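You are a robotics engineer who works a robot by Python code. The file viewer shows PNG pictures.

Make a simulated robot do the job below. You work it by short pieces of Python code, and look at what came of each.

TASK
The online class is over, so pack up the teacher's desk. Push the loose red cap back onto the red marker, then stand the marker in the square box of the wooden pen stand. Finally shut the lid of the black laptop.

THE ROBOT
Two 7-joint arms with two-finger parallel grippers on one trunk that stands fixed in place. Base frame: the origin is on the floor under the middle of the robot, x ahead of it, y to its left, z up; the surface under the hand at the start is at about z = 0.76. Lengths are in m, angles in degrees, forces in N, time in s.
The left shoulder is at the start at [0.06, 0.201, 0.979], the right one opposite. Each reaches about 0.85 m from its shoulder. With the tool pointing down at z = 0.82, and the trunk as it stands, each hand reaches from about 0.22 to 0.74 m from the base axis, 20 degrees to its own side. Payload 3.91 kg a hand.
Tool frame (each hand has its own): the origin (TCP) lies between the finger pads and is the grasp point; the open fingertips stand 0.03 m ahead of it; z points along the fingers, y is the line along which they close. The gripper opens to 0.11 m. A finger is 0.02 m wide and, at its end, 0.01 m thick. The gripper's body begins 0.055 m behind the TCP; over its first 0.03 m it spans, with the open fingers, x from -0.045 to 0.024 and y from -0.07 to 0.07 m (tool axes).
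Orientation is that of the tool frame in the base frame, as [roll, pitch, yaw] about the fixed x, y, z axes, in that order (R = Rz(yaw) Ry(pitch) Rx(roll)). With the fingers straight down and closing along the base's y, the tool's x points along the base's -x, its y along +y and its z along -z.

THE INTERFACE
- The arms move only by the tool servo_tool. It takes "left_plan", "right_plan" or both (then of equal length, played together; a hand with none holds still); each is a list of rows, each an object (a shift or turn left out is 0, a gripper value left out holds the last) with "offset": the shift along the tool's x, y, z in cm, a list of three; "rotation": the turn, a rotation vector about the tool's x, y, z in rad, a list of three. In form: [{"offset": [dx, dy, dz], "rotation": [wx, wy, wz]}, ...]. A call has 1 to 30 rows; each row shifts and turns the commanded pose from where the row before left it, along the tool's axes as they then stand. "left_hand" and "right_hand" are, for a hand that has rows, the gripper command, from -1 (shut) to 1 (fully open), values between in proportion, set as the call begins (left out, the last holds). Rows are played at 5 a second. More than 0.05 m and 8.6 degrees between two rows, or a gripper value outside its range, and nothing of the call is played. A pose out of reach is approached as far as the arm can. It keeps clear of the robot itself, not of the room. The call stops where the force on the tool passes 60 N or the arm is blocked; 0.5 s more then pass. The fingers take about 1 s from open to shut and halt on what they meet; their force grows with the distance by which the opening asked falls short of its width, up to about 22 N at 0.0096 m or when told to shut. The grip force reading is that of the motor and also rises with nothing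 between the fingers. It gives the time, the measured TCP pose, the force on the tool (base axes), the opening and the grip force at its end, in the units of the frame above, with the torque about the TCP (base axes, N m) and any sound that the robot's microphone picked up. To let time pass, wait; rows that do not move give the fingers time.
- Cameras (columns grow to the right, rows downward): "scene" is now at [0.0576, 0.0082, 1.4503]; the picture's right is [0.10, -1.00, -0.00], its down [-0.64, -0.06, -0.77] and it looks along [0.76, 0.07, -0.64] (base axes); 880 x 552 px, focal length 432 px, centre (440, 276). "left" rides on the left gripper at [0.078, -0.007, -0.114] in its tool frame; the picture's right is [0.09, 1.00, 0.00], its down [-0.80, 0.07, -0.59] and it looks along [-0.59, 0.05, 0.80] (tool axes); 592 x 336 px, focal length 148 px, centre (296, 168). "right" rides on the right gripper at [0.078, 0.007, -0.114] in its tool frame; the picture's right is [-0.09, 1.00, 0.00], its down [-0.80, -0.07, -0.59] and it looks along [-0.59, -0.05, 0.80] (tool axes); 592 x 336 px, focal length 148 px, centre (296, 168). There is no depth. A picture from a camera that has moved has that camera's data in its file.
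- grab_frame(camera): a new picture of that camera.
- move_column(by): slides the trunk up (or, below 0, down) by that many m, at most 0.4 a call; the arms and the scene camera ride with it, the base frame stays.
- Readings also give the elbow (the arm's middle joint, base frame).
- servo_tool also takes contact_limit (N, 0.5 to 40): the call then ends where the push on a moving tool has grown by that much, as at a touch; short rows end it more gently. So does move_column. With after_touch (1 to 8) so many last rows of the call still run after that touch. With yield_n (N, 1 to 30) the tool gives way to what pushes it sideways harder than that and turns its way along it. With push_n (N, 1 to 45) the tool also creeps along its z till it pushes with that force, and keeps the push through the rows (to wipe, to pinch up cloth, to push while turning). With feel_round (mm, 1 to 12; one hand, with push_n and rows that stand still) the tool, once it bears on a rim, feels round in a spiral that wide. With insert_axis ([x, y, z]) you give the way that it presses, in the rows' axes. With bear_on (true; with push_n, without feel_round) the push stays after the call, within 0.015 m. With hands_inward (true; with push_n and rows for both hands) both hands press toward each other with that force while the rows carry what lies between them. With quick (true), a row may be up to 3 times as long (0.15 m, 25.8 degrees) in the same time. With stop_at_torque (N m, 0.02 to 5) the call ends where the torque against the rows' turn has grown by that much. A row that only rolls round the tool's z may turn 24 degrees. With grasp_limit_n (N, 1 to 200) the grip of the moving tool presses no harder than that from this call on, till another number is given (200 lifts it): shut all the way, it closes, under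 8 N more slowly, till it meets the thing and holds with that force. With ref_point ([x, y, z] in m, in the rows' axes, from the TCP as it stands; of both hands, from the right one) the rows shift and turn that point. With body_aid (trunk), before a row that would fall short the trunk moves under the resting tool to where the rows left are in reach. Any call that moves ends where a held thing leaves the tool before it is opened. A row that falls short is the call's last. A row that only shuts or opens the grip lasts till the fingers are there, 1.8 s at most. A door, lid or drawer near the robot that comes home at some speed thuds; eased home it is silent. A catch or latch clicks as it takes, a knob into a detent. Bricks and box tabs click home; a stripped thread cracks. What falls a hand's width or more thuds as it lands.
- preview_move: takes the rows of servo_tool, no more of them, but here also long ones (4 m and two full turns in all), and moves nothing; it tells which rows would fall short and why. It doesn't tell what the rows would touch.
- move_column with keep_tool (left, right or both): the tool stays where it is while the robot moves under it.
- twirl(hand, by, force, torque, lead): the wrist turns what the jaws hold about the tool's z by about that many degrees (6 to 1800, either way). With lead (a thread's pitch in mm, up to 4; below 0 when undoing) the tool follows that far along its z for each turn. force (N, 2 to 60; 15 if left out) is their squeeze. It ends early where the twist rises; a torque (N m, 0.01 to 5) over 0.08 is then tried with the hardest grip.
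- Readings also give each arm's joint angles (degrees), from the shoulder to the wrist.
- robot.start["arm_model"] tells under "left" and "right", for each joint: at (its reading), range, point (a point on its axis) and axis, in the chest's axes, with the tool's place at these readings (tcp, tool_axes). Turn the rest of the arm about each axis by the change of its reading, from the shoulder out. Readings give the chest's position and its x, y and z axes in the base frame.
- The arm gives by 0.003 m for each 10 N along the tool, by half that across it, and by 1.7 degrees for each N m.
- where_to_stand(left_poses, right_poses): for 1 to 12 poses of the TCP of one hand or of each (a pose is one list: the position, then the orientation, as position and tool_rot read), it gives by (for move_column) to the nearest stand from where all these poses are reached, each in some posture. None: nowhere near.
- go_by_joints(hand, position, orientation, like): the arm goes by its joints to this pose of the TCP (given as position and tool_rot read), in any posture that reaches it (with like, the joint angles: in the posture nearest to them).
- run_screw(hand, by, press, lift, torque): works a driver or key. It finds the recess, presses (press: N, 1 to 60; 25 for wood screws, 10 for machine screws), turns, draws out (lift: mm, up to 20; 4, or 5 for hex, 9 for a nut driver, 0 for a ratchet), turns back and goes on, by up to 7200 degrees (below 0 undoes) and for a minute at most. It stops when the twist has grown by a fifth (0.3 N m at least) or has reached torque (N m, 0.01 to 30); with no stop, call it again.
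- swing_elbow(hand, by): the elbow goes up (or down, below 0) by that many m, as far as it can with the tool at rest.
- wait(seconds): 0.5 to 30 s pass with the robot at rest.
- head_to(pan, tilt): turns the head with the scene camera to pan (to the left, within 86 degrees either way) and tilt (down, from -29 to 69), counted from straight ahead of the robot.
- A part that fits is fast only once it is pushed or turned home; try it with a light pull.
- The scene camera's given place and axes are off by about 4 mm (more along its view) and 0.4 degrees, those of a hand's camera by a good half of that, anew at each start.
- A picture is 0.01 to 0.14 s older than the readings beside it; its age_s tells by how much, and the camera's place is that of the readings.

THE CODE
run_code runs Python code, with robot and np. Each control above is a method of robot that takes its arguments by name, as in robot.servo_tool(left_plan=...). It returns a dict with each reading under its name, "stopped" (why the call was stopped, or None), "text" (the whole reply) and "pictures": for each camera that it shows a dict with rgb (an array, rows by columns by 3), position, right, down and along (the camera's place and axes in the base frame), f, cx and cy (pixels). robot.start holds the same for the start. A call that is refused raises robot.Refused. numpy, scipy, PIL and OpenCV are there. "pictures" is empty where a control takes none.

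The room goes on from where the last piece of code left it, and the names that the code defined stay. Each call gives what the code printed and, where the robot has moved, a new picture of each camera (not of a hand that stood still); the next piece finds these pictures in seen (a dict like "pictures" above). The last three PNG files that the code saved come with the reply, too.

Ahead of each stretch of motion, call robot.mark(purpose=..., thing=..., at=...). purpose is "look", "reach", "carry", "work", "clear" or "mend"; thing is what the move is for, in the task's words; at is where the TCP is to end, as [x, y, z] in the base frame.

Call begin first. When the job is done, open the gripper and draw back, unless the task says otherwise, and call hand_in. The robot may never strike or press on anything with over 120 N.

Request:
begin()

```text
The code runs in /workdir/runs/start0.
t: 0.0
left_position: [0.35, 0.1408, 1.2131]
left_tool_rot: [180.0, 0.0, 179.9]
left_contact_force: [1.0, -0.5, -0.2]
left_moment: [-0.03, 0.02, -0.02]
left_finger_gap: 0.1096
left_grasp_force: 0.1
left_joint angles: [-31.5, 8.5, 5.3, 70.6, -18.1, 112.3, 31.6]
left_elbow: [0.1034, 0.2896, 1.3016]
right_position: [0.4164, -0.1616, 1.1601]
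right_tool_rot: [-180.0, 0.0, 180.0]
right_contact_force: [0.0, -0.3, -0.1]
right_moment: [-0.03, 0.0, 0.03]
right_finger_gap: 0.1096
right_grasp_force: 0.1
right_joint angles: [-20.2, 14.0, 7.3, 72.0, -20.0, 102.9, 24.5]
right_elbow: [0.1413, -0.2868, 1.2959]
trunk travel left (down, up): [-0.423, 0.167]
chest position: [0.0013, -0.0003, 0.9786]
chest axes: [[1.0, 0.0, -0.0014], [0.0, 1.0, 0.0], [0.0014, 0.0, 1.0]]
head pan, tilt: [5.5, 40.0]
at 0 s; pictures: scene, right, left
```

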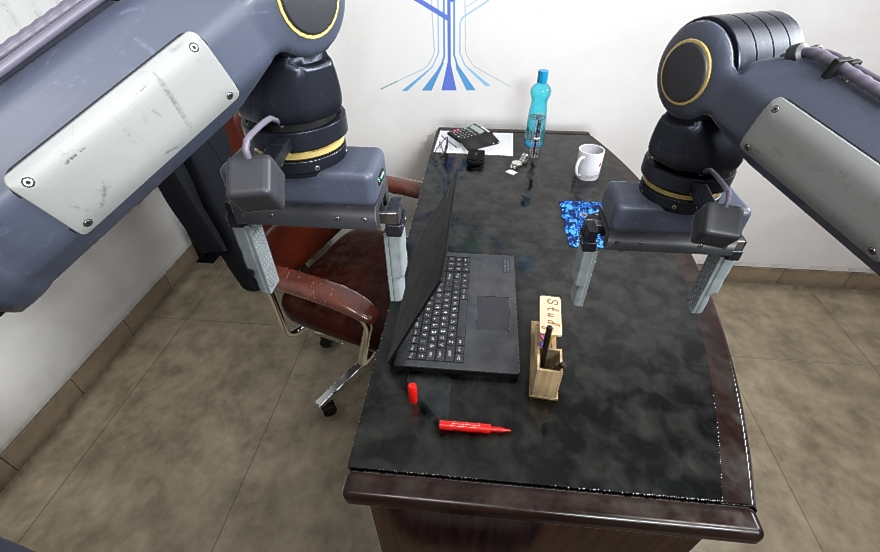

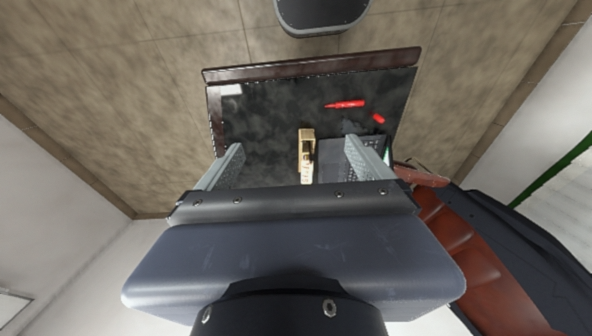

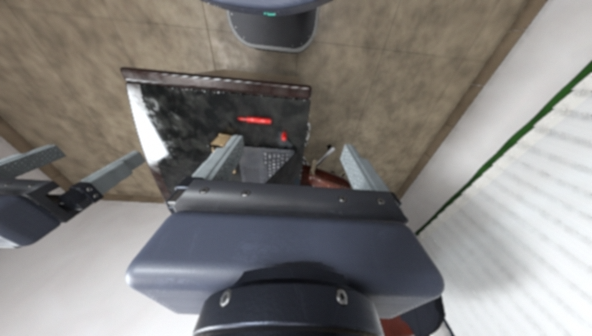

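```python
from PIL import Image
import cv2, json
S=robot.start
print(S.keys())
P=S['pictures']
for k,v in P.items():
    print(k,{a:b for a,b in v.items() if a!='rgb'})
print(S['arm_model'])
def crop(p,box,scale,name):
    im=Image.fromarray(p['rgb']).crop(box)
    im=im.resize((int(im.width*scale),int(im.height*scale)),Image.BICUBIC); im.save(name)
crop(P['scene'],(380,280,600,460),5,'a.png')
crop(P['scene'],(360,140,580,400),4,'b.png')
crop(P['right'],(280,80,420,200),7,'c.png')
```

```text
dict_keys(['stopped', 'text', 't', 'left_position', 'left_tool_rot', 'left_contact_force', 'left_moment', 'left_finger_gap', 'left_grasp_force', 'left_joint angles', 'left_elbow', 'right_position', 'right_tool_rot', 'right_contact_force', 'right_moment', 'right_finger_gap', 'right_grasp_force', 'right_joint angles', 'right_elbow', 'trunk travel left (down, up)', 'chest position', 'chest axes', 'head pan, tilt', 'pictures', 'arm_model'])
scene {'position': array([0.0576, 0.0082, 1.4503]), 'right': array([ 9.520e-02, -9.955e-01, -1.000e-04]), 'down': array([-0.6409, -0.0612, -0.7652]), 'along': array([ 0.7617,  0.0729, -0.6438]), 'f': 432.3, 'cx': 440.0, 'cy': 276.0, 'age_s': 0.036}
right {'position': array([ 0.3377, -0.155 ,  1.2742]), 'right': array([8.760e-02, 9.961e-01, 3.000e-04]), 'down': array([ 0.8015, -0.0706,  0.5939]), 'along': array([ 0.5916, -0.0517, -0.8046]), 'f': 148.4, 'cx': 296.0, 'cy': 168.0, 'age_s': 0.045}
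left {'position': array([0.2722, 0.1332, 1.3284]), 'right': array([-0.0872,  0.9962, -0.0014]), 'down': array([0.8013, 0.0709, 0.5939]), 'along': array([ 0.5918,  0.0507, -0.8045]), 'f': 148.4, 'cx': 296.0, 'cy': 168.0, 'age_s': 0.041}
{'left': {'at': [-31.5, 8.47, 5.32, 70.62, -18.14, 112.26, 31.6], 'range': [[-129.0, 129.0], [-84.0, 118.0], [-147.0, 147.0], [2.0, 152.0], [-164.0, 164.0], [-115.0, 115.0], [-172.0, 172.0]], 'point': [[0.0589, 0.1462, -0.1509], [0.0587, 0.2014, 0.0003], [0.0713, 0.2285, 0.0972], [0.1007, 0.2916, 0.3233], [0.1793, 0.2432, 0.3613], [0.3464, 0.1403, 0.4419], [0.3466, 0.1404, 0.3719]], 'axis': [[-0.0013, 0.3429, 0.9394], [0.5229, 0.8009, -0.2917], [-0.1243, -0.2669, -0.9557], [0.5988, 0.7478, -0.2867], [-0.7876, 0.4849, -0.3802], [0.5238, 0.8518, 0.0013], [-0.0019, -0.0003, 1.0]], 'slides': [False, False, False, False, False, False, False], 'tcp': [0.3468, 0.1404, 0.2369], 'tool_axes': [[-1.0, -0.0002, -0.0019], [-0.0002, 1.0, 0.0003], [0.0019, 0.0003, -1.0]]}, 'right': {'at': [-20.21, 14.03, 7.34, 71.97, -20.01, 102.91, 24.47], 'range': [[-129.0, 129.0], [-84.0, 118.0], [-147.0, 147.0], [2.0, 152.0], [-164.0, 164.0], [-115.0, 115.0], [-172.0, 172.0]], 'point': [[0.0589, -0.1462, -0.1509], [0.0587, -0.2014, 0.0003], [0.0816, -0.2271, 0.0957], [0.1351, -0.2872, 0.3182], [0.2237, -0.2469, 0.3406], [0.4118, -0.1613, 0.3883], [0.4119, -0.1612, 0.3183]], 'axis': [[0.0013, 0.3429, -0.9394], [-0.3459, 0.8816, 0.3213], [0.2262, -0.254, 0.9404], [-0.4594, 0.8235, 0.3329], [0.8868, 0.4038, 0.2249], [-0.4143, 0.9101, -0.0005], [0.0016, 0.0002, -1.0]], 'slides': [False, False, False, False, False, False, False], 'tcp': [0.4121, -0.1612, 0.1833], 'tool_axes': [[-1.0, -0.0001, -0.0016], [-0.0001, 1.0, 0.0002], [0.0016, 0.0002, -1.0]]}}
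at 0 s; pictures: a.png, b.png, c.png
```

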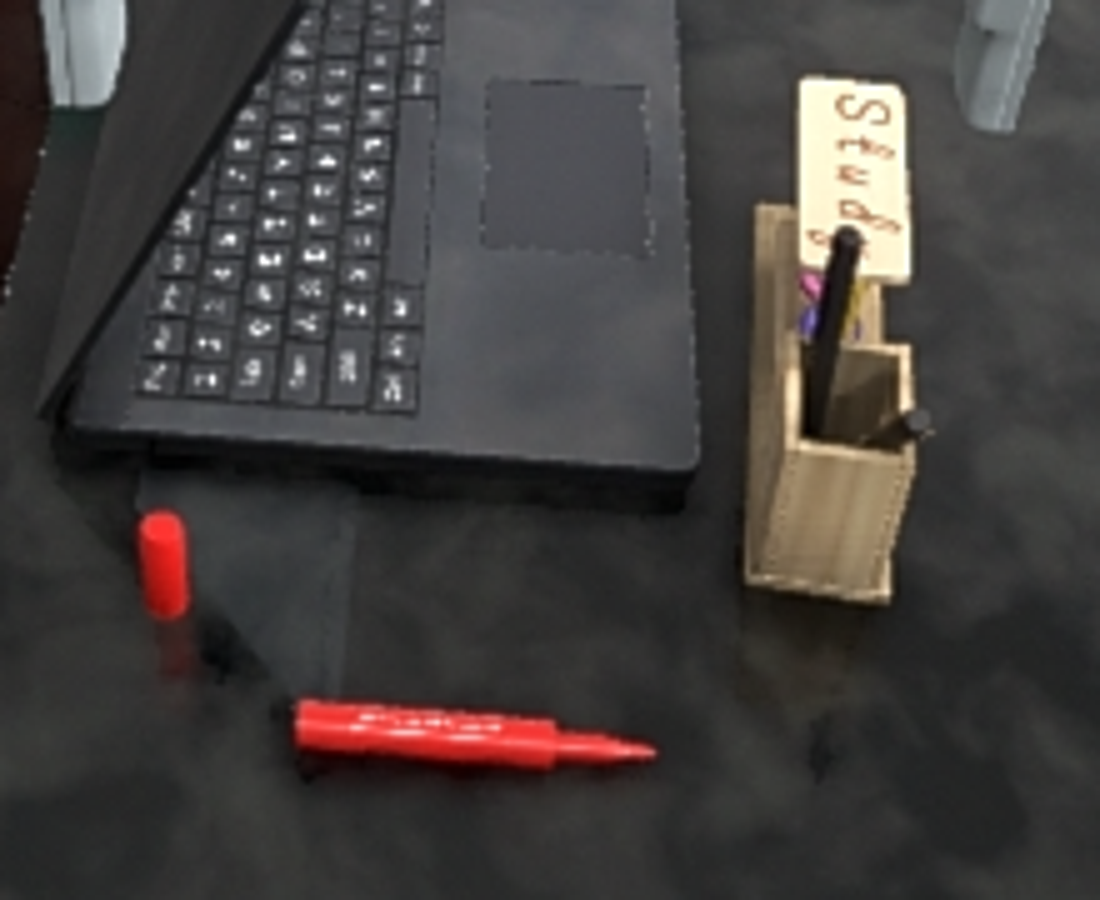

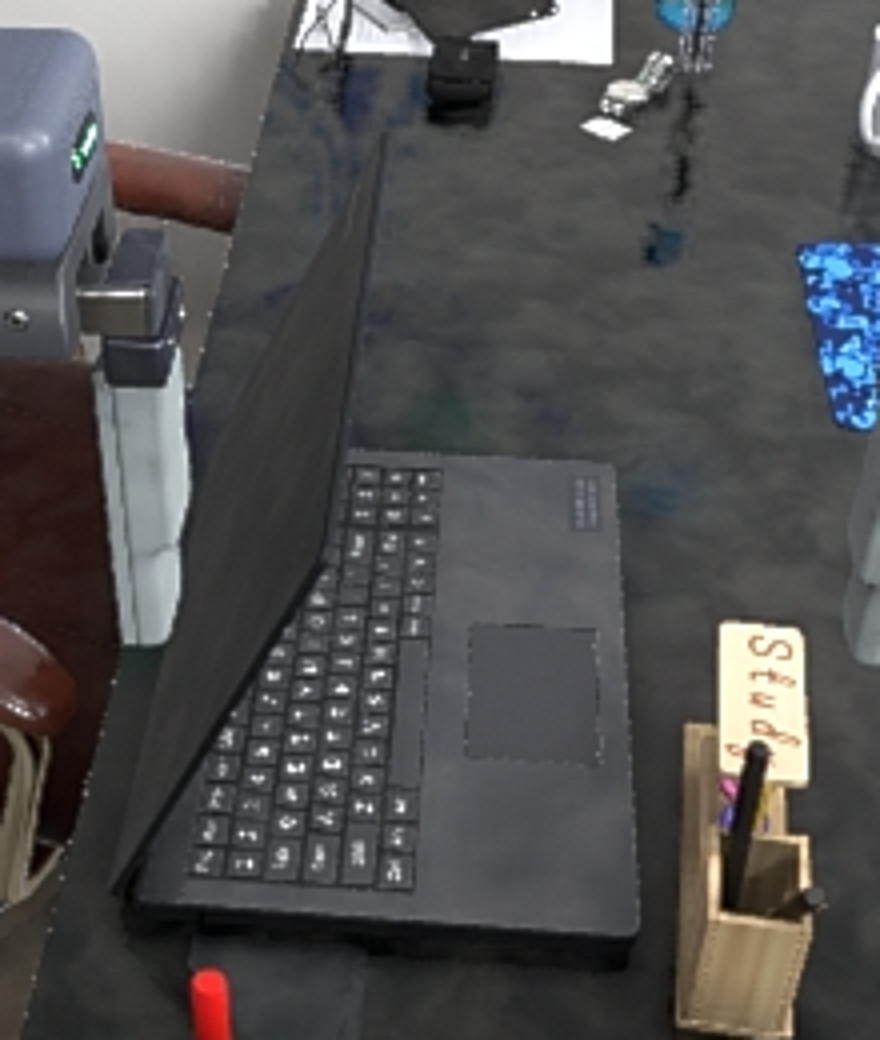

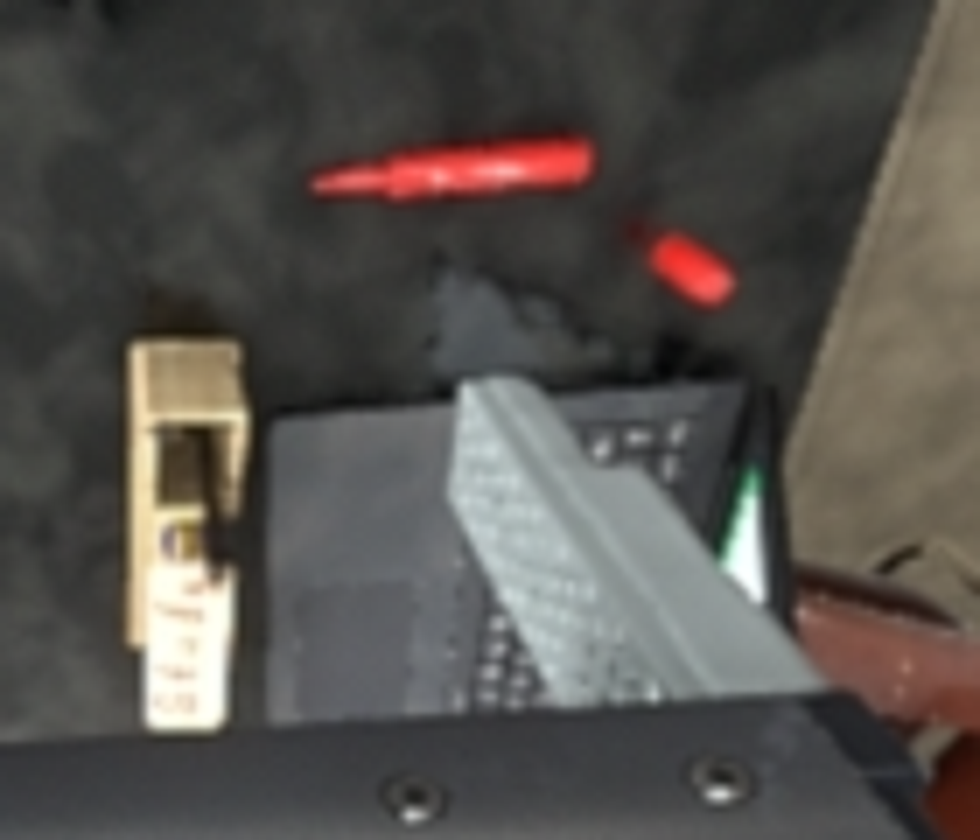

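```python
from scipy.spatial.transform import Rotation as Rot
np.set_printoptions(precision=4,suppress=True)
def ray(p,u,v):
    d=p['along']+p['right']*(u-p['cx'])/p['f']+p['down']*(v-p['cy'])/p['f']
    return np.array(p['position']),d/np.linalg.norm(d)
def onz(p,u,v,z):
    o,d=ray(p,u,v); return o+d*(z-o[2])/d[2]
def proj(p,X):
    d=np.array(X)-p['position']; zz=d@p['along']
    return np.array([p['cx']+p['f']*(d@p['right'])/zz,p['cy']+p['f']*(d@p['down'])/zz])
def tri(obs):
    A=np.zeros((3,3));b=np.zeros(3)
    for p,u,v in obs:
        o,d=ray(p,u,v);M=np.eye(3)-np.outer(d,d);A+=M;b+=M@o
    X=np.linalg.solve(A,b)
    return X,[np.round(proj(p,X)-[u,v],1) for p,u,v in obs]
sc,rc,lc=P['scene'],P['right'],P['left']
A=lambda x,y:(sc,380+x/5,280+y/5)
C=lambda x,y:(rc,280+x/7,80+y/7)
print('tip',tri([A(657,752),C(308,187)]))
print('butt',tri([A(297,725),C(593,160)]))
print('shoulder',tri([A(555,745),C(388,178)]))
print('cap top',tri([A(161,527),C(716,288)]))
print('cap bot',tri([A(168,602),C(668,250)]))
print('laptop front near corner top',tri([A(698,470),C(272,420)]))
print('box near-left top',tri([A(787,445),C(246,414)]))
print('box near-right top',tri([A(915,455),C(148,416)]))
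print('base near right',tri([A(890,602),C(130,345)]))
crop(lc,(200,90,330,190),8,'a.png')
crop(sc,(400,375,430,420),20,'b.png')
crop(sc,(520,285,580,410),8,'c.png')
```

```text
tip (array([ 0.4719, -0.0756,  0.7603]), [array([-0.9, -0.9]), array([-0.5, -0.4])])
butt (array([0.4676, 0.0508, 0.7685]), [array([-1.3, -2.1]), array([-0.9, -1. ])])
shoulder (array([ 0.4697, -0.0397,  0.7638]), [array([-1. , -1.3]), array([-0.6, -0.6])])
cap top (array([0.5203, 0.1041, 0.8021]), [array([-0.8, -1.6]), array([-0.6, -0.8])])
cap bot (array([0.5184, 0.1025, 0.7561]), [array([-0.4, -0.8]), array([-0.3, -0.4])])
laptop front near corner top (array([ 0.5837, -0.0935,  0.7743]), [array([-0.6, -0.8]), array([-0.3, -0.4])])
box near-left top (array([ 0.5458, -0.1142,  0.8416]), [array([-1. , -1.2]), array([-0.6, -0.6])])
box near-right top (array([ 0.5425, -0.1578,  0.8443]), [array([-0.7, -0.7]), array([-0.4, -0.3])])
base near right (array([ 0.5445, -0.1649,  0.7547]), [array([-0.7, -0.6]), array([-0.4, -0.3])])
at 0 s; pictures: a.png, b.png, c.png
```

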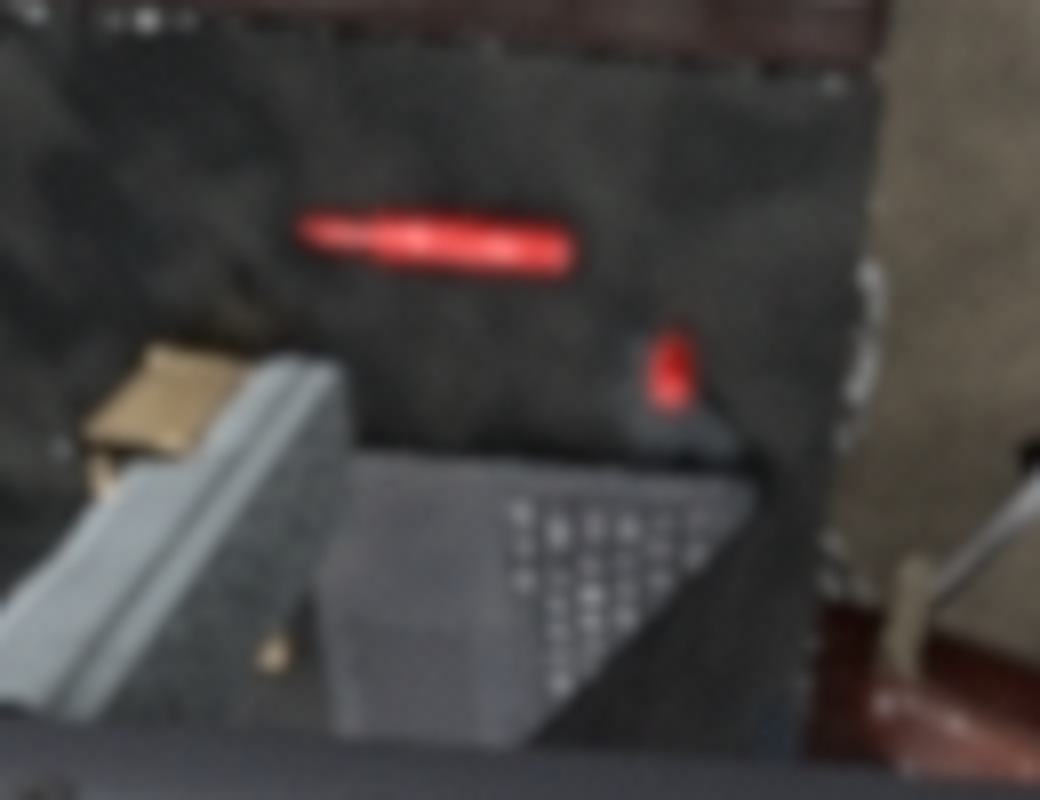

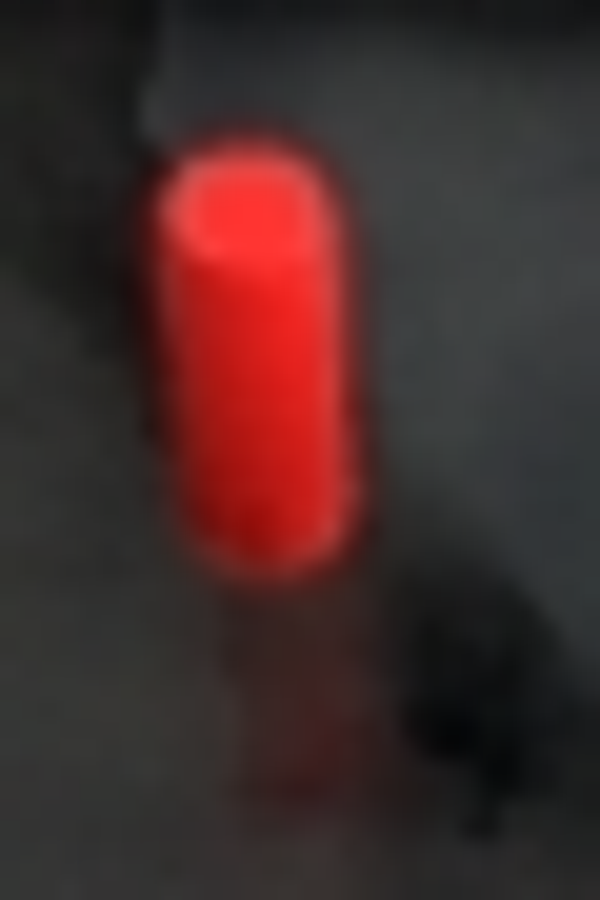

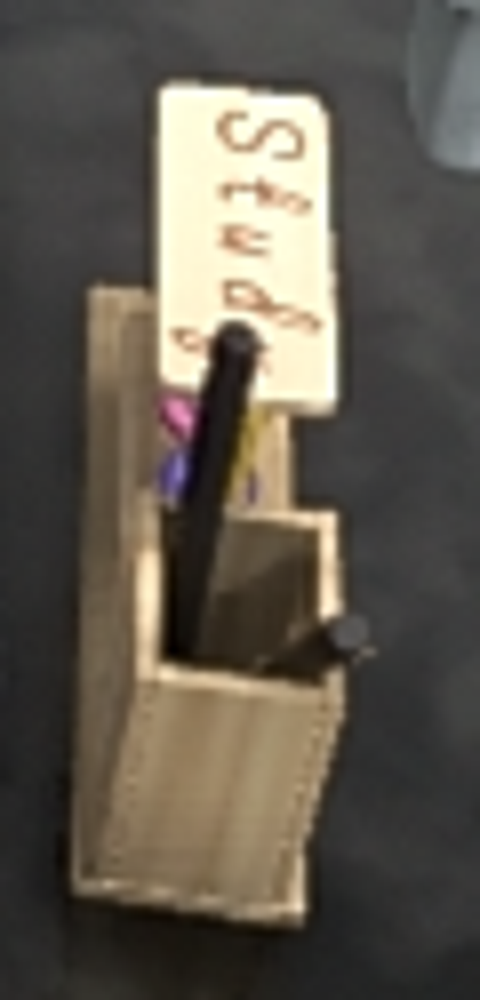

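```python
Lc=lambda x,y:(lc,200+x/8,90+y/8)
print('tip',tri([A(657,752),C(308,187),Lc(295,228)]))
print('butt',tri([A(297,725),C(593,160),Lc(574,253)]))
print('cap top',tri([(sc,400+247/20,375+205/20),C(716,288),Lc(668,392)]))
print('cap bot',tri([(sc,400+268/20,375+515/20),C(668,250),Lc(673,348)]))
D=lambda x,y:(sc,520+x/8,285+y/8)
for n,q in dict(nl=(138,678),nr=(343,697),fr=(338,512),fl=(143,500)).items(): print(n,onz(*D(*q),0.843))
print('pen1 top',tri([D(237,340),C(222,575)]))
print('pen2 top',[onz(*D(348,635),z) for z in (0.86,0.88,0.90)],[proj(rc,onz(*D(348,635),z)) for z in (0.86,0.88,0.90)])
B=lambda x,y:(sc,360+x/4,140+y/4)
for n,q in dict(fn=(638,936),ff=(614,463),hn=(135,903)).items(): print(n,onz(*B(*q),0.775))
for z in (0.96,0.98,1.0,1.01): print(z,onz(*B(325,562),z),onz(*B(385,135),z))
print(onz(*B(112,890),0.78))
# several frames for noise reduction
fr=[robot.grab_frame(camera='scene')['pictures']['scene'] for i in range(6)]
sc2=dict(fr[0]); sc2['rgb']=np.mean([f['rgb'] for f in fr],0).astype(np.uint8)
def bright(p,g=0.55):
    q=dict(p); q['rgb']=(255*(p['rgb']/255.)**g).astype(np.uint8); return q
crop(bright(sc2),(525,315,575,385),14,'a.png')
fr=[robot.grab_frame(camera='right')['pictures']['right'] for i in range(6)]
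rc2=dict(fr[0]); rc2['rgb']=np.mean([f['rgb'] for f in fr],0).astype(np.uint8)
crop(bright(rc2),(290,120,325,175),18,'b.png')
crop(sc2,(430,410,520,445),12,'c.png')
```

```text
tip (array([ 0.4732, -0.0758,  0.7604]), [array([-0.8, -1.6]), array([-0.5,  0. ]), array([ 0.1, -0.7])])
butt (array([0.4729, 0.054 , 0.7601]), [array([-2.8, -2.4]), array([-1.1,  0.1]), array([-0.5, -0.9])])
cap top (array([0.5234, 0.1054, 0.7997]), [array([-1.3, -2.1]), array([-0.8, -0.1]), array([-0.2, -0.7])])
cap bot (array([0.5219, 0.1046, 0.7513]), [array([-1. , -1.4]), array([-0.5,  0.2]), array([-0.1, -0.7])])
nl [ 0.5407 -0.115   0.843 ]
nr [ 0.5398 -0.1587  0.843 ]
fr [ 0.5921 -0.1638  0.843 ]
fl [ 0.5915 -0.12    0.843 ]
pen1 top (array([ 0.5934, -0.1309,  0.8983]), [array([-0.8, -1.3]), array([-0.5, -0.7])])
pen2 top [array([ 0.5429, -0.157 ,  0.86  ]), array([ 0.5264, -0.1514,  0.88  ]), array([ 0.51  , -0.1458,  0.9   ])] [array([301.163, 141.436]), array([302.9116, 139.2311]), array([304.8869, 136.7402])]
fn [ 0.5814 -0.0943  0.775 ]
ff [ 0.955  -0.0956  0.775 ]
hn [0.5779 0.1484 0.775 ]
0.96 [0.6258 0.0604 0.96  ] [1.0289 0.0611 0.96  ]
0.98 [0.6026 0.0583 0.98  ] [0.9893 0.059  0.98  ]
1.0 [0.5794 0.0561 1.    ] [0.9497 0.0568 1.    ]
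1.01 [0.5678 0.0551 1.01  ] [0.9299 0.0557 1.01  ]
[0.5808 0.1599 0.78  ]
at 0 s; pictures: a.png, b.png, c.png
```

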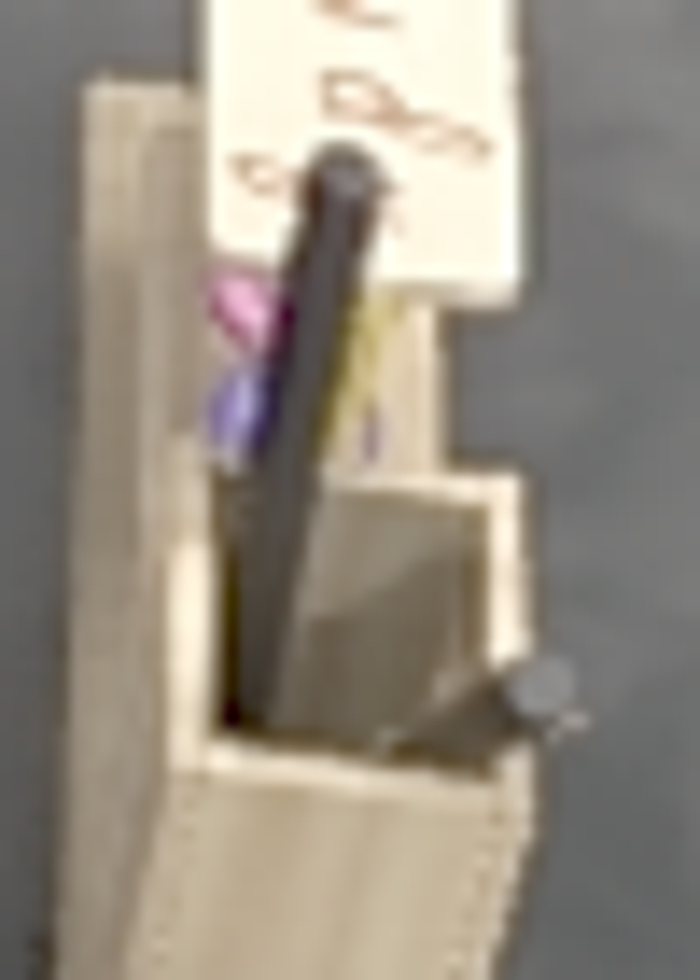

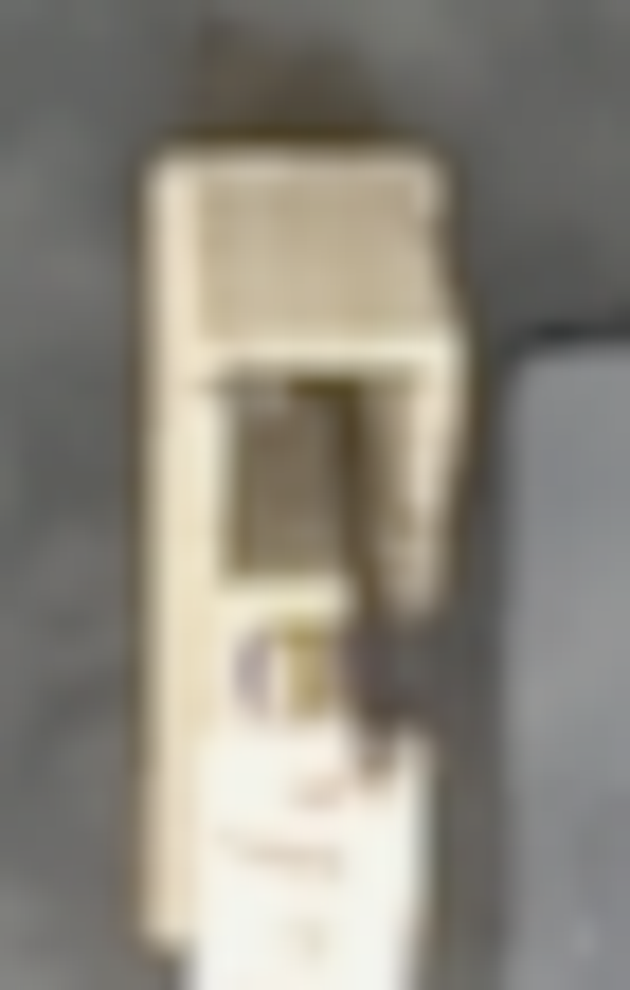

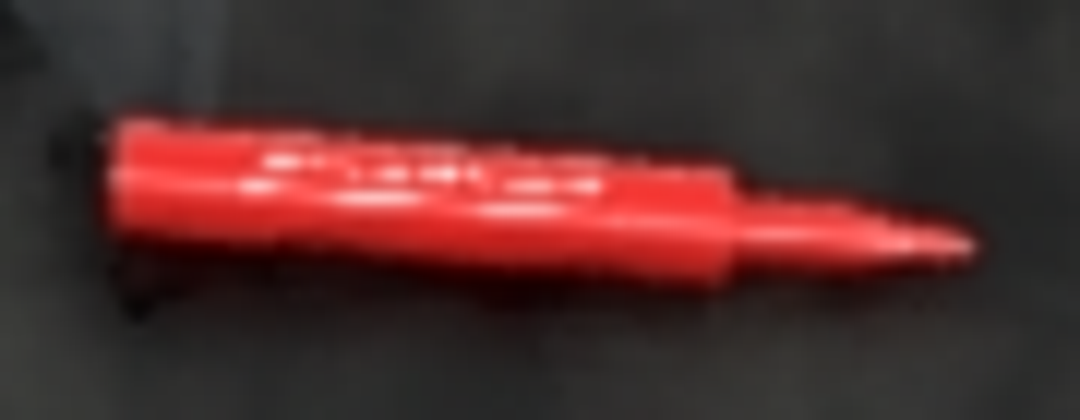

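```python
from scipy.spatial.transform import Slerp
from math import comb
Rx=lambda a:Rot.from_euler('x',a,degrees=True).as_matrix()
Ry=lambda a:Rot.from_euler('y',a,degrees=True).as_matrix()
Rz=lambda a:Rot.from_euler('z',a,degrees=True).as_matrix()
R0=np.diag([-1.,1,-1])
last=dict(S)
def pose(h,r=None):
    r=r or last
    return np.array(r[h+'_position'],float),Rot.from_euler('xyz',r[h+'_tool_rot'],degrees=True).as_matrix()
def eul(R): return Rot.from_matrix(R).as_euler('xyz',degrees=True)
def ease(t): 
    t=np.clip(t,0,1); return t*t*(3-2*t)
def bez(pts,s):
    n=len(pts)-1; return sum(comb(n,i)*(1-s)**(n-i)*s**i*np.array(p,float) for i,p in enumerate(pts))
def path(pts,Ra,Rb,n,tw=(0,1),rw=(0,1)):
    ss=np.linspace(0,1,200); Q=np.array([bez(pts,s) for s in ss]); L=np.r_[0,np.cumsum(np.linalg.norm(np.diff(Q,axis=0),axis=1))]
    sl=Slerp([0,1],Rot.from_matrix([Ra,Rb])); out=[]
    for i in range(n+1):
        t=i/n; s=np.interp(ease((t-tw[0])/(tw[1]-tw[0]))*L[-1],L,ss) if L[-1]>1e-9 else 0
        out.append((bez(pts,s),sl(float(ease((t-rw[0])/(rw[1]-rw[0])))).as_matrix()))
    return out
def rows(ps):
    return [dict(offset=(Ra.T@(pb-pa)*100).tolist(),rotation=Rot.from_matrix(Ra.T@Rb).as_rotvec().tolist()) for (pa,Ra),(pb,Rb) in zip(ps[:-1],ps[1:])]
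def mx(rs): return max(np.linalg.norm(r['offset']) for r in rs),np.degrees(max(np.linalg.norm(r['rotation']) for r in rs))
Z=dict(offset=[0,0,0],rotation=[0,0,0])
def go(**k):
    global last
    r=robot.servo_tool(**k); last={**last,**r}; print(r['text']); return r
RgR=Rz(30)@Ry(-20)@R0
print(RgR)
G=np.array([0.521,0.104,0.787])
pre=G-(0.016+0.05)*RgR[:,2]
p,R=pose('right')
ps=path([p,[0.44,-0.13,0.98],pre-0.08*RgR[:,2],pre],R,RgR,16,rw=(0,0.85))
rr=rows(ps); print(mx(rr),pre)
for q,_ in ps: print(q)
print(robot.preview_move(right_plan=rr)['text'])
```

```text
[[-0.8138 -0.5     0.2962]
 [-0.4698  0.866   0.171 ]
 [-0.342   0.     -0.9397]]
(np.float64(3.9300714447682643), np.float64(3.9477621074551776)) [0.5015 0.0927 0.849 ]
[ 0.4164 -0.1616  1.1601]
[ 0.417  -0.1607  1.1555]
[ 0.4188 -0.1579  1.1425]
[ 0.4217 -0.1521  1.1228]
[ 0.4259 -0.1422  1.0981]
[ 0.4311 -0.1272  1.0704]
[ 0.4373 -0.1071  1.0418]
[ 0.4443 -0.0823  1.0137]
[ 0.4519 -0.0543  0.9872]
[ 0.4597 -0.0246  0.9627]
[0.4677 0.005  0.9402]
[0.4756 0.0327 0.9192]
[0.4832 0.0567 0.8997]
[0.4902 0.0752 0.8814]
[0.4961 0.0868 0.8652]
[0.5    0.0917 0.8534]
[0.5015 0.0927 0.849 ]
every row is in reach
at 0 s; pictures: scene
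```

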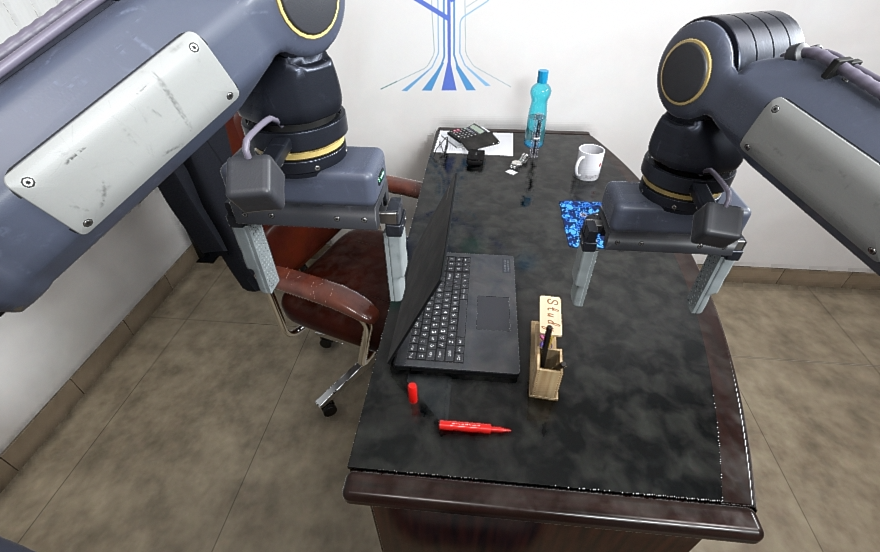

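```python
robot.mark(purpose='reach',thing='red cap',at=(G-0.016*RgR[:,2]).tolist())
r=go(right_plan=rr,right_hand=-0.1)
print(r['pictures'].keys())
def snap(cam,n=4):
    fr=[robot.grab_frame(camera=cam)['pictures'][cam] for i in range(n)]
    q=dict(fr[-1]); q['rgb']=np.mean([f['rgb'] for f in fr],0).astype(np.uint8); return q
r1=snap('right'); s1=snap('scene')
print(proj(r1,[0.521,0.104,0.80]),proj(r1,[0.521,0.104,0.753]))
crop(r1,(200,40,400,200),5,'a.png')
```

```text
t: 4.2
left_position: [0.3501, 0.1412, 1.2143]
left_tool_rot: [180.0, -0.1, 179.9]
left_contact_force: [-0.5, 0.2, 0.7]
left_moment: [0.01, 0.0, 0.0]
left_finger_gap: 0.1096
left_grasp_force: 0.0
left_joint angles: [-31.5, 8.5, 5.3, 70.6, -18.1, 112.3, 31.6]
left_elbow: [0.1034, 0.2896, 1.3016]
right_position: [0.4978, 0.0932, 0.85]
right_tool_rot: [179.9, 19.8, -149.9]
right_contact_force: [0.1, 0.7, 0.1]
right_moment: [0.01, 0.01, 0.02]
right_finger_gap: 0.0492
right_grasp_force: 0.1
right_joint angles: [-31.5, 50.9, 5.5, 89.8, -38.4, 36.5, 32.3]
right_elbow: [0.2826, -0.1466, 1.2272]
right joints allow a turn about the tool's z of: [210.0, -220.0]
trunk travel left (down, up): [-0.423, 0.167]
chest position: [0.0018, 0.0007, 0.9794]
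chest axes: [[1.0, 0.0, -0.0016], [0.0, 1.0, -0.0006], [0.0016, 0.0006, 1.0]]
head pan, tilt: [5.5, 40.0]
dict_keys([])
[294.2946 142.8697] [293.4628 118.7386]
at 4 s; pictures: scene, right, a.png
```

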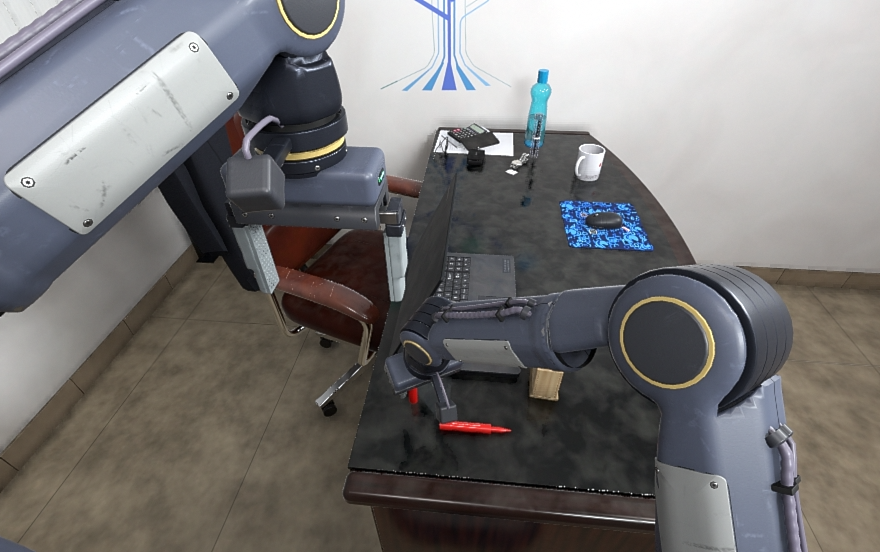

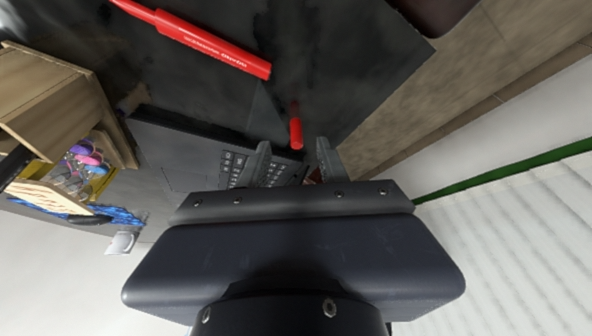

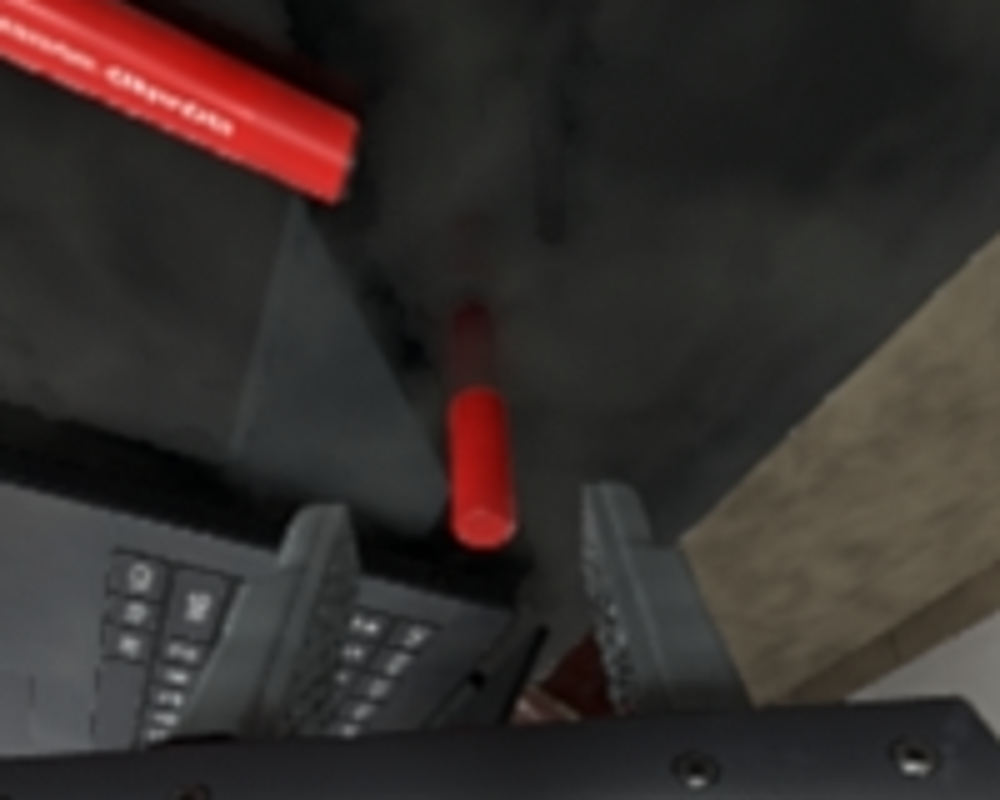

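```python
E=lambda x,y:(r1,200+x/5,40+y/5)
print({a:b for a,b in r1.items() if a!='rgb'})
p,R=pose('right'); print(R.T@(r1['position']-p))
print('cap top',tri([E(484,527),C(716,288),Lc(668,392)]),tri([E(484,527),C(716,288)]))
print('cap bot',tri([E(477,405),C(668,250),Lc(673,348)]),tri([E(477,405),C(668,250)]))
print('butt',tri([E(345,163),C(593,160),Lc(574,253)]))
for z in (0.75,0.755,0.76): print(z,onz(*E(477,405),z),onz(*E(484,527),z+0.045),onz(*E(484,527),z+0.05),onz(*E(345,163),z+0.009))
crop(r1,(90,0,290,100),5,'a.png')
crop(bright(r1),(0,20,170,250),4,'b.png')
crop(r1,(275,90,320,160),14,'c.png')
```

```text
{'position': array([0.3971, 0.0429, 0.9302]), 'right': array([-0.4291,  0.9027,  0.0318]), 'down': array([0.5124, 0.2143, 0.8316]), 'along': array([ 0.7439,  0.3731, -0.5545]), 'f': 148.4, 'cx': 296.0, 'cy': 168.0, 'age_s': 0.022}
[ 0.0785  0.0072 -0.1135]
cap top (array([0.5237, 0.1072, 0.8018]), [array([-1.1,  0.5]), array([0.1, 0.1]), array([ 0.3, -0.4])]) (array([0.5242, 0.1087, 0.7995]), [array([-0.3, -0.2]), array([0.2, 0. ])])
cap bot (array([0.5214, 0.1058, 0.7555]), [array([-0.9, -0.5]), array([0.4, 0.4]), array([ 0.1, -0.3])]) (array([0.5206, 0.1057, 0.7555]), [array([-0.7, -0.9]), array([0.4, 0.2])])
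butt (array([0.4731, 0.0555, 0.7637]), [array([1.4, 1.8]), array([-0.3,  0.3]), array([-0.3, -0.5])])
0.75 [0.5256 0.1093 0.75  ] [0.5288 0.1115 0.795 ] [0.524  0.1089 0.8   ] [0.4741 0.054  0.759 ]
0.755 [0.522  0.1075 0.755 ] [0.524  0.1089 0.8   ] [0.5191 0.1064 0.805 ] [0.4719 0.0537 0.764 ]
0.76 [0.5185 0.1056 0.76  ] [0.5191 0.1064 0.805 ] [0.5142 0.1039 0.81  ] [0.4696 0.0534 0.769 ]
at 4 s; pictures: a.png, b.png, c.png
```

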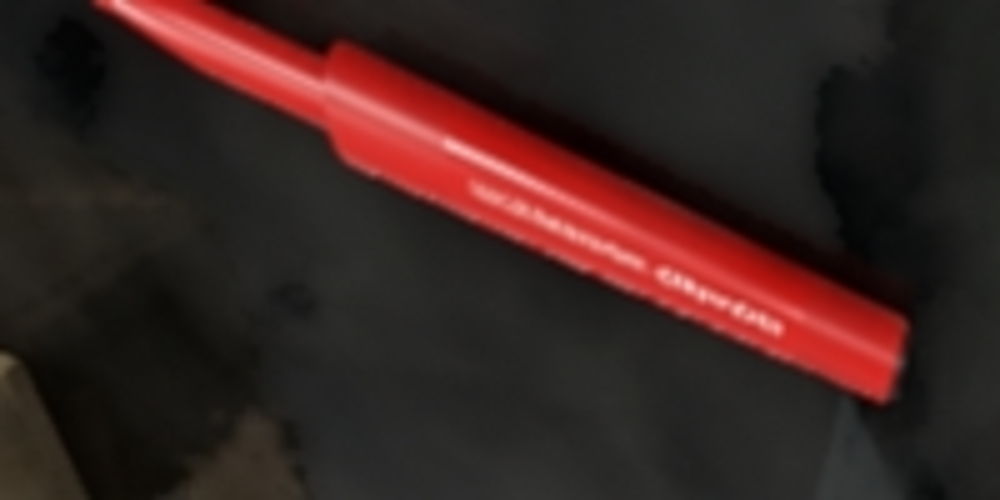

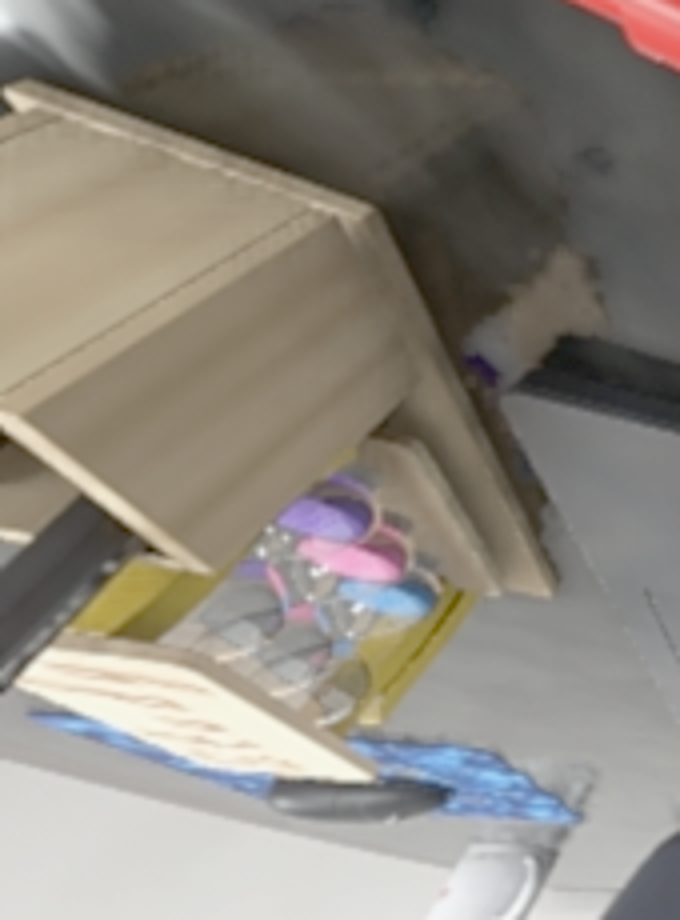

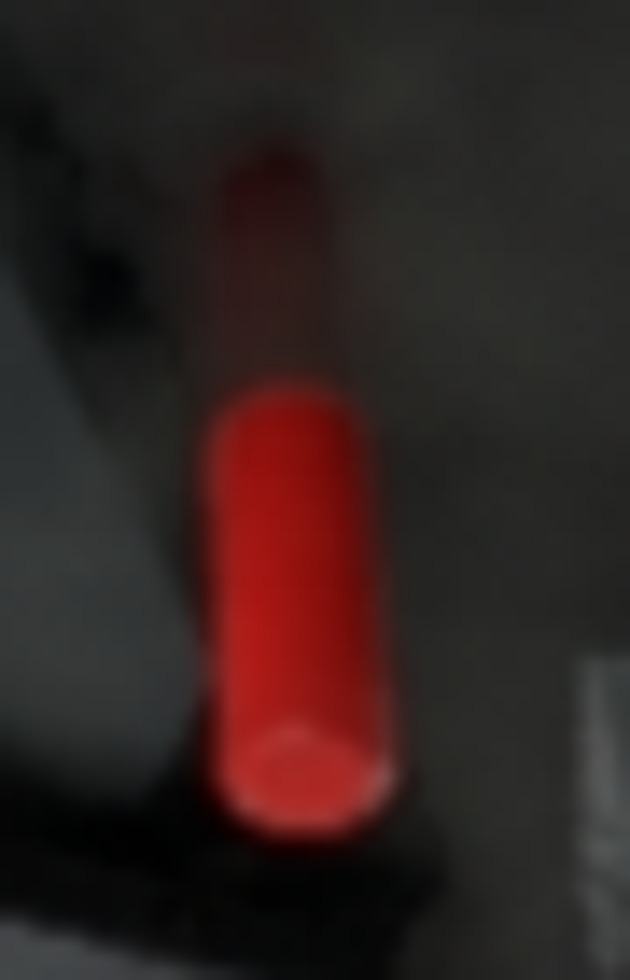

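```python
for x in (0.01,0.005,0):
  for y in (-0.0246,0.0246):
    uv=proj(r1,p+R@np.array([x,y,0.03])); print(x,y,(uv-[200,40])*5)
for X in ([0.5225,0.1078,0.801],[0.5225,0.1078,0.7555]): print(R.T@(np.array(X)-p))
F=lambda x,y:(r1,90+x/5,y/5)
print(onz(*F(338,100),0.764),onz(*F(897,362),0.764),onz(*F(100,-10),0.764))
```

```text
0.01 -0.0246 [358.7331 505.9834]
0.01 0.0246 [591.3223 487.1763]
0.005 -0.0246 [362.9961 526.947 ]
0.005 0.0246 [591.2835 508.8307]
0 -0.0246 [367.1043 547.1494]
0 0.0246 [591.2462 529.6863]
[-0.0104  0.0001  0.0558]
[0.005  0.0001 0.0986]
[ 0.4715 -0.0373  0.764 ] [0.4715 0.054  0.764 ] [ 0.4717 -0.0649  0.764 ]
at 4 s; pictures: none, as the robot has not moved
```

```python
G=np.array([0.5215,0.1093,0.787])
tg=G-0.016*RgR[:,2]
p,R=pose('right')
rr=rows(path([p,tg-0.02*RgR[:,2],tg],R,RgR,5)); print(mx(rr),tg)
r=go(right_plan=rr)
r2=snap('right',2)
if r['stopped'] is None and np.linalg.norm(pose('right')[0]-tg)<0.005:
    r=go(right_plan=[Z],right_hand=-1)
r3=snap('right')
crop(r2,(245,100,345,200),8,'a.png');crop(r3,(245,100,345,200),8,'b.png')
```

```text
(np.float64(1.578717351288719), np.float64(0.07650759583409097)) [0.5168 0.1066 0.802 ]
t: 5.7
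left_position: [0.35, 0.1414, 1.2143]
left_tool_rot: [180.0, -0.1, 179.9]
left_contact_force: [0.4, 0.0, -0.4]
left_moment: [0.03, -0.01, 0.01]
left_finger_gap: 0.1096
left_grasp_force: 0.0
left_joint angles: [-31.5, 8.4, 5.3, 70.6, -18.1, 112.3, 31.6]
left_elbow: [0.1034, 0.2896, 1.3016]
right_position: [0.5182, 0.1078, 0.8025]
right_tool_rot: [-179.8, 20.2, -150.3]
right_contact_force: [0.4, 0.4, -0.2]
right_moment: [0.0, 0.05, 0.01]
right_finger_gap: 0.0492
right_grasp_force: 0.0
right_joint angles: [-31.6, 59.0, 3.0, 84.9, -39.8, 32.5, 33.5]
right_elbow: [0.3084, -0.1204, 1.1946]
right joints allow a turn about the tool's z of: [210.0, -220.0]
trunk travel left (down, up): [-0.423, 0.167]
chest position: [0.0019, 0.0008, 0.9794]
chest axes: [[1.0, 0.0, -0.0017], [0.0, 1.0, -0.0007], [0.0017, 0.0007, 1.0]]
head pan, tilt: [5.5, 40.0]
t: 6.6
left_position: [0.3502, 0.1413, 1.2142]
left_tool_rot: [180.0, -0.1, 179.9]
left_contact_force: [0.3, 0.4, -0.2]
left_mean force: [0.07, -0.03, 0.03]
left_moment: [0.01, 0.01, 0.02]
left_finger_gap: 0.1096
left_grasp_force: 0.1
left_joint angles: [-31.5, 8.5, 5.3, 70.6, -18.1, 112.3, 31.6]
left_elbow: [0.1034, 0.2896, 1.3016]
right_position: [0.5179, 0.1078, 0.8025]
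right_tool_rot: [-179.8, 19.9, -150.3]
right_contact_force: [-0.3, -0.1, -0.7]
right_mean force: [-0.01, -0.06, 0.01]
right_moment: [0.04, -0.02, 0.0]
right_finger_gap: 0.0143
right_grasp_force: 21.7
right_joint angles: [-31.6, 59.0, 3.1, 84.8, -39.7, 32.8, 33.4]
right_elbow: [0.3084, -0.1204, 1.1946]
right joints allow a turn about the tool's z of: [210.0, -220.0]
trunk travel left (down, up): [-0.423, 0.167]
chest position: [0.0019, 0.0008, 0.9794]
chest axes: [[1.0, 0.0, -0.0018], [0.0, 1.0, -0.0007], [0.0018, 0.0007, 1.0]]
head pan, tilt: [5.5, 40.0]
at 7 s; pictures: scene, right, a.png, b.png
```

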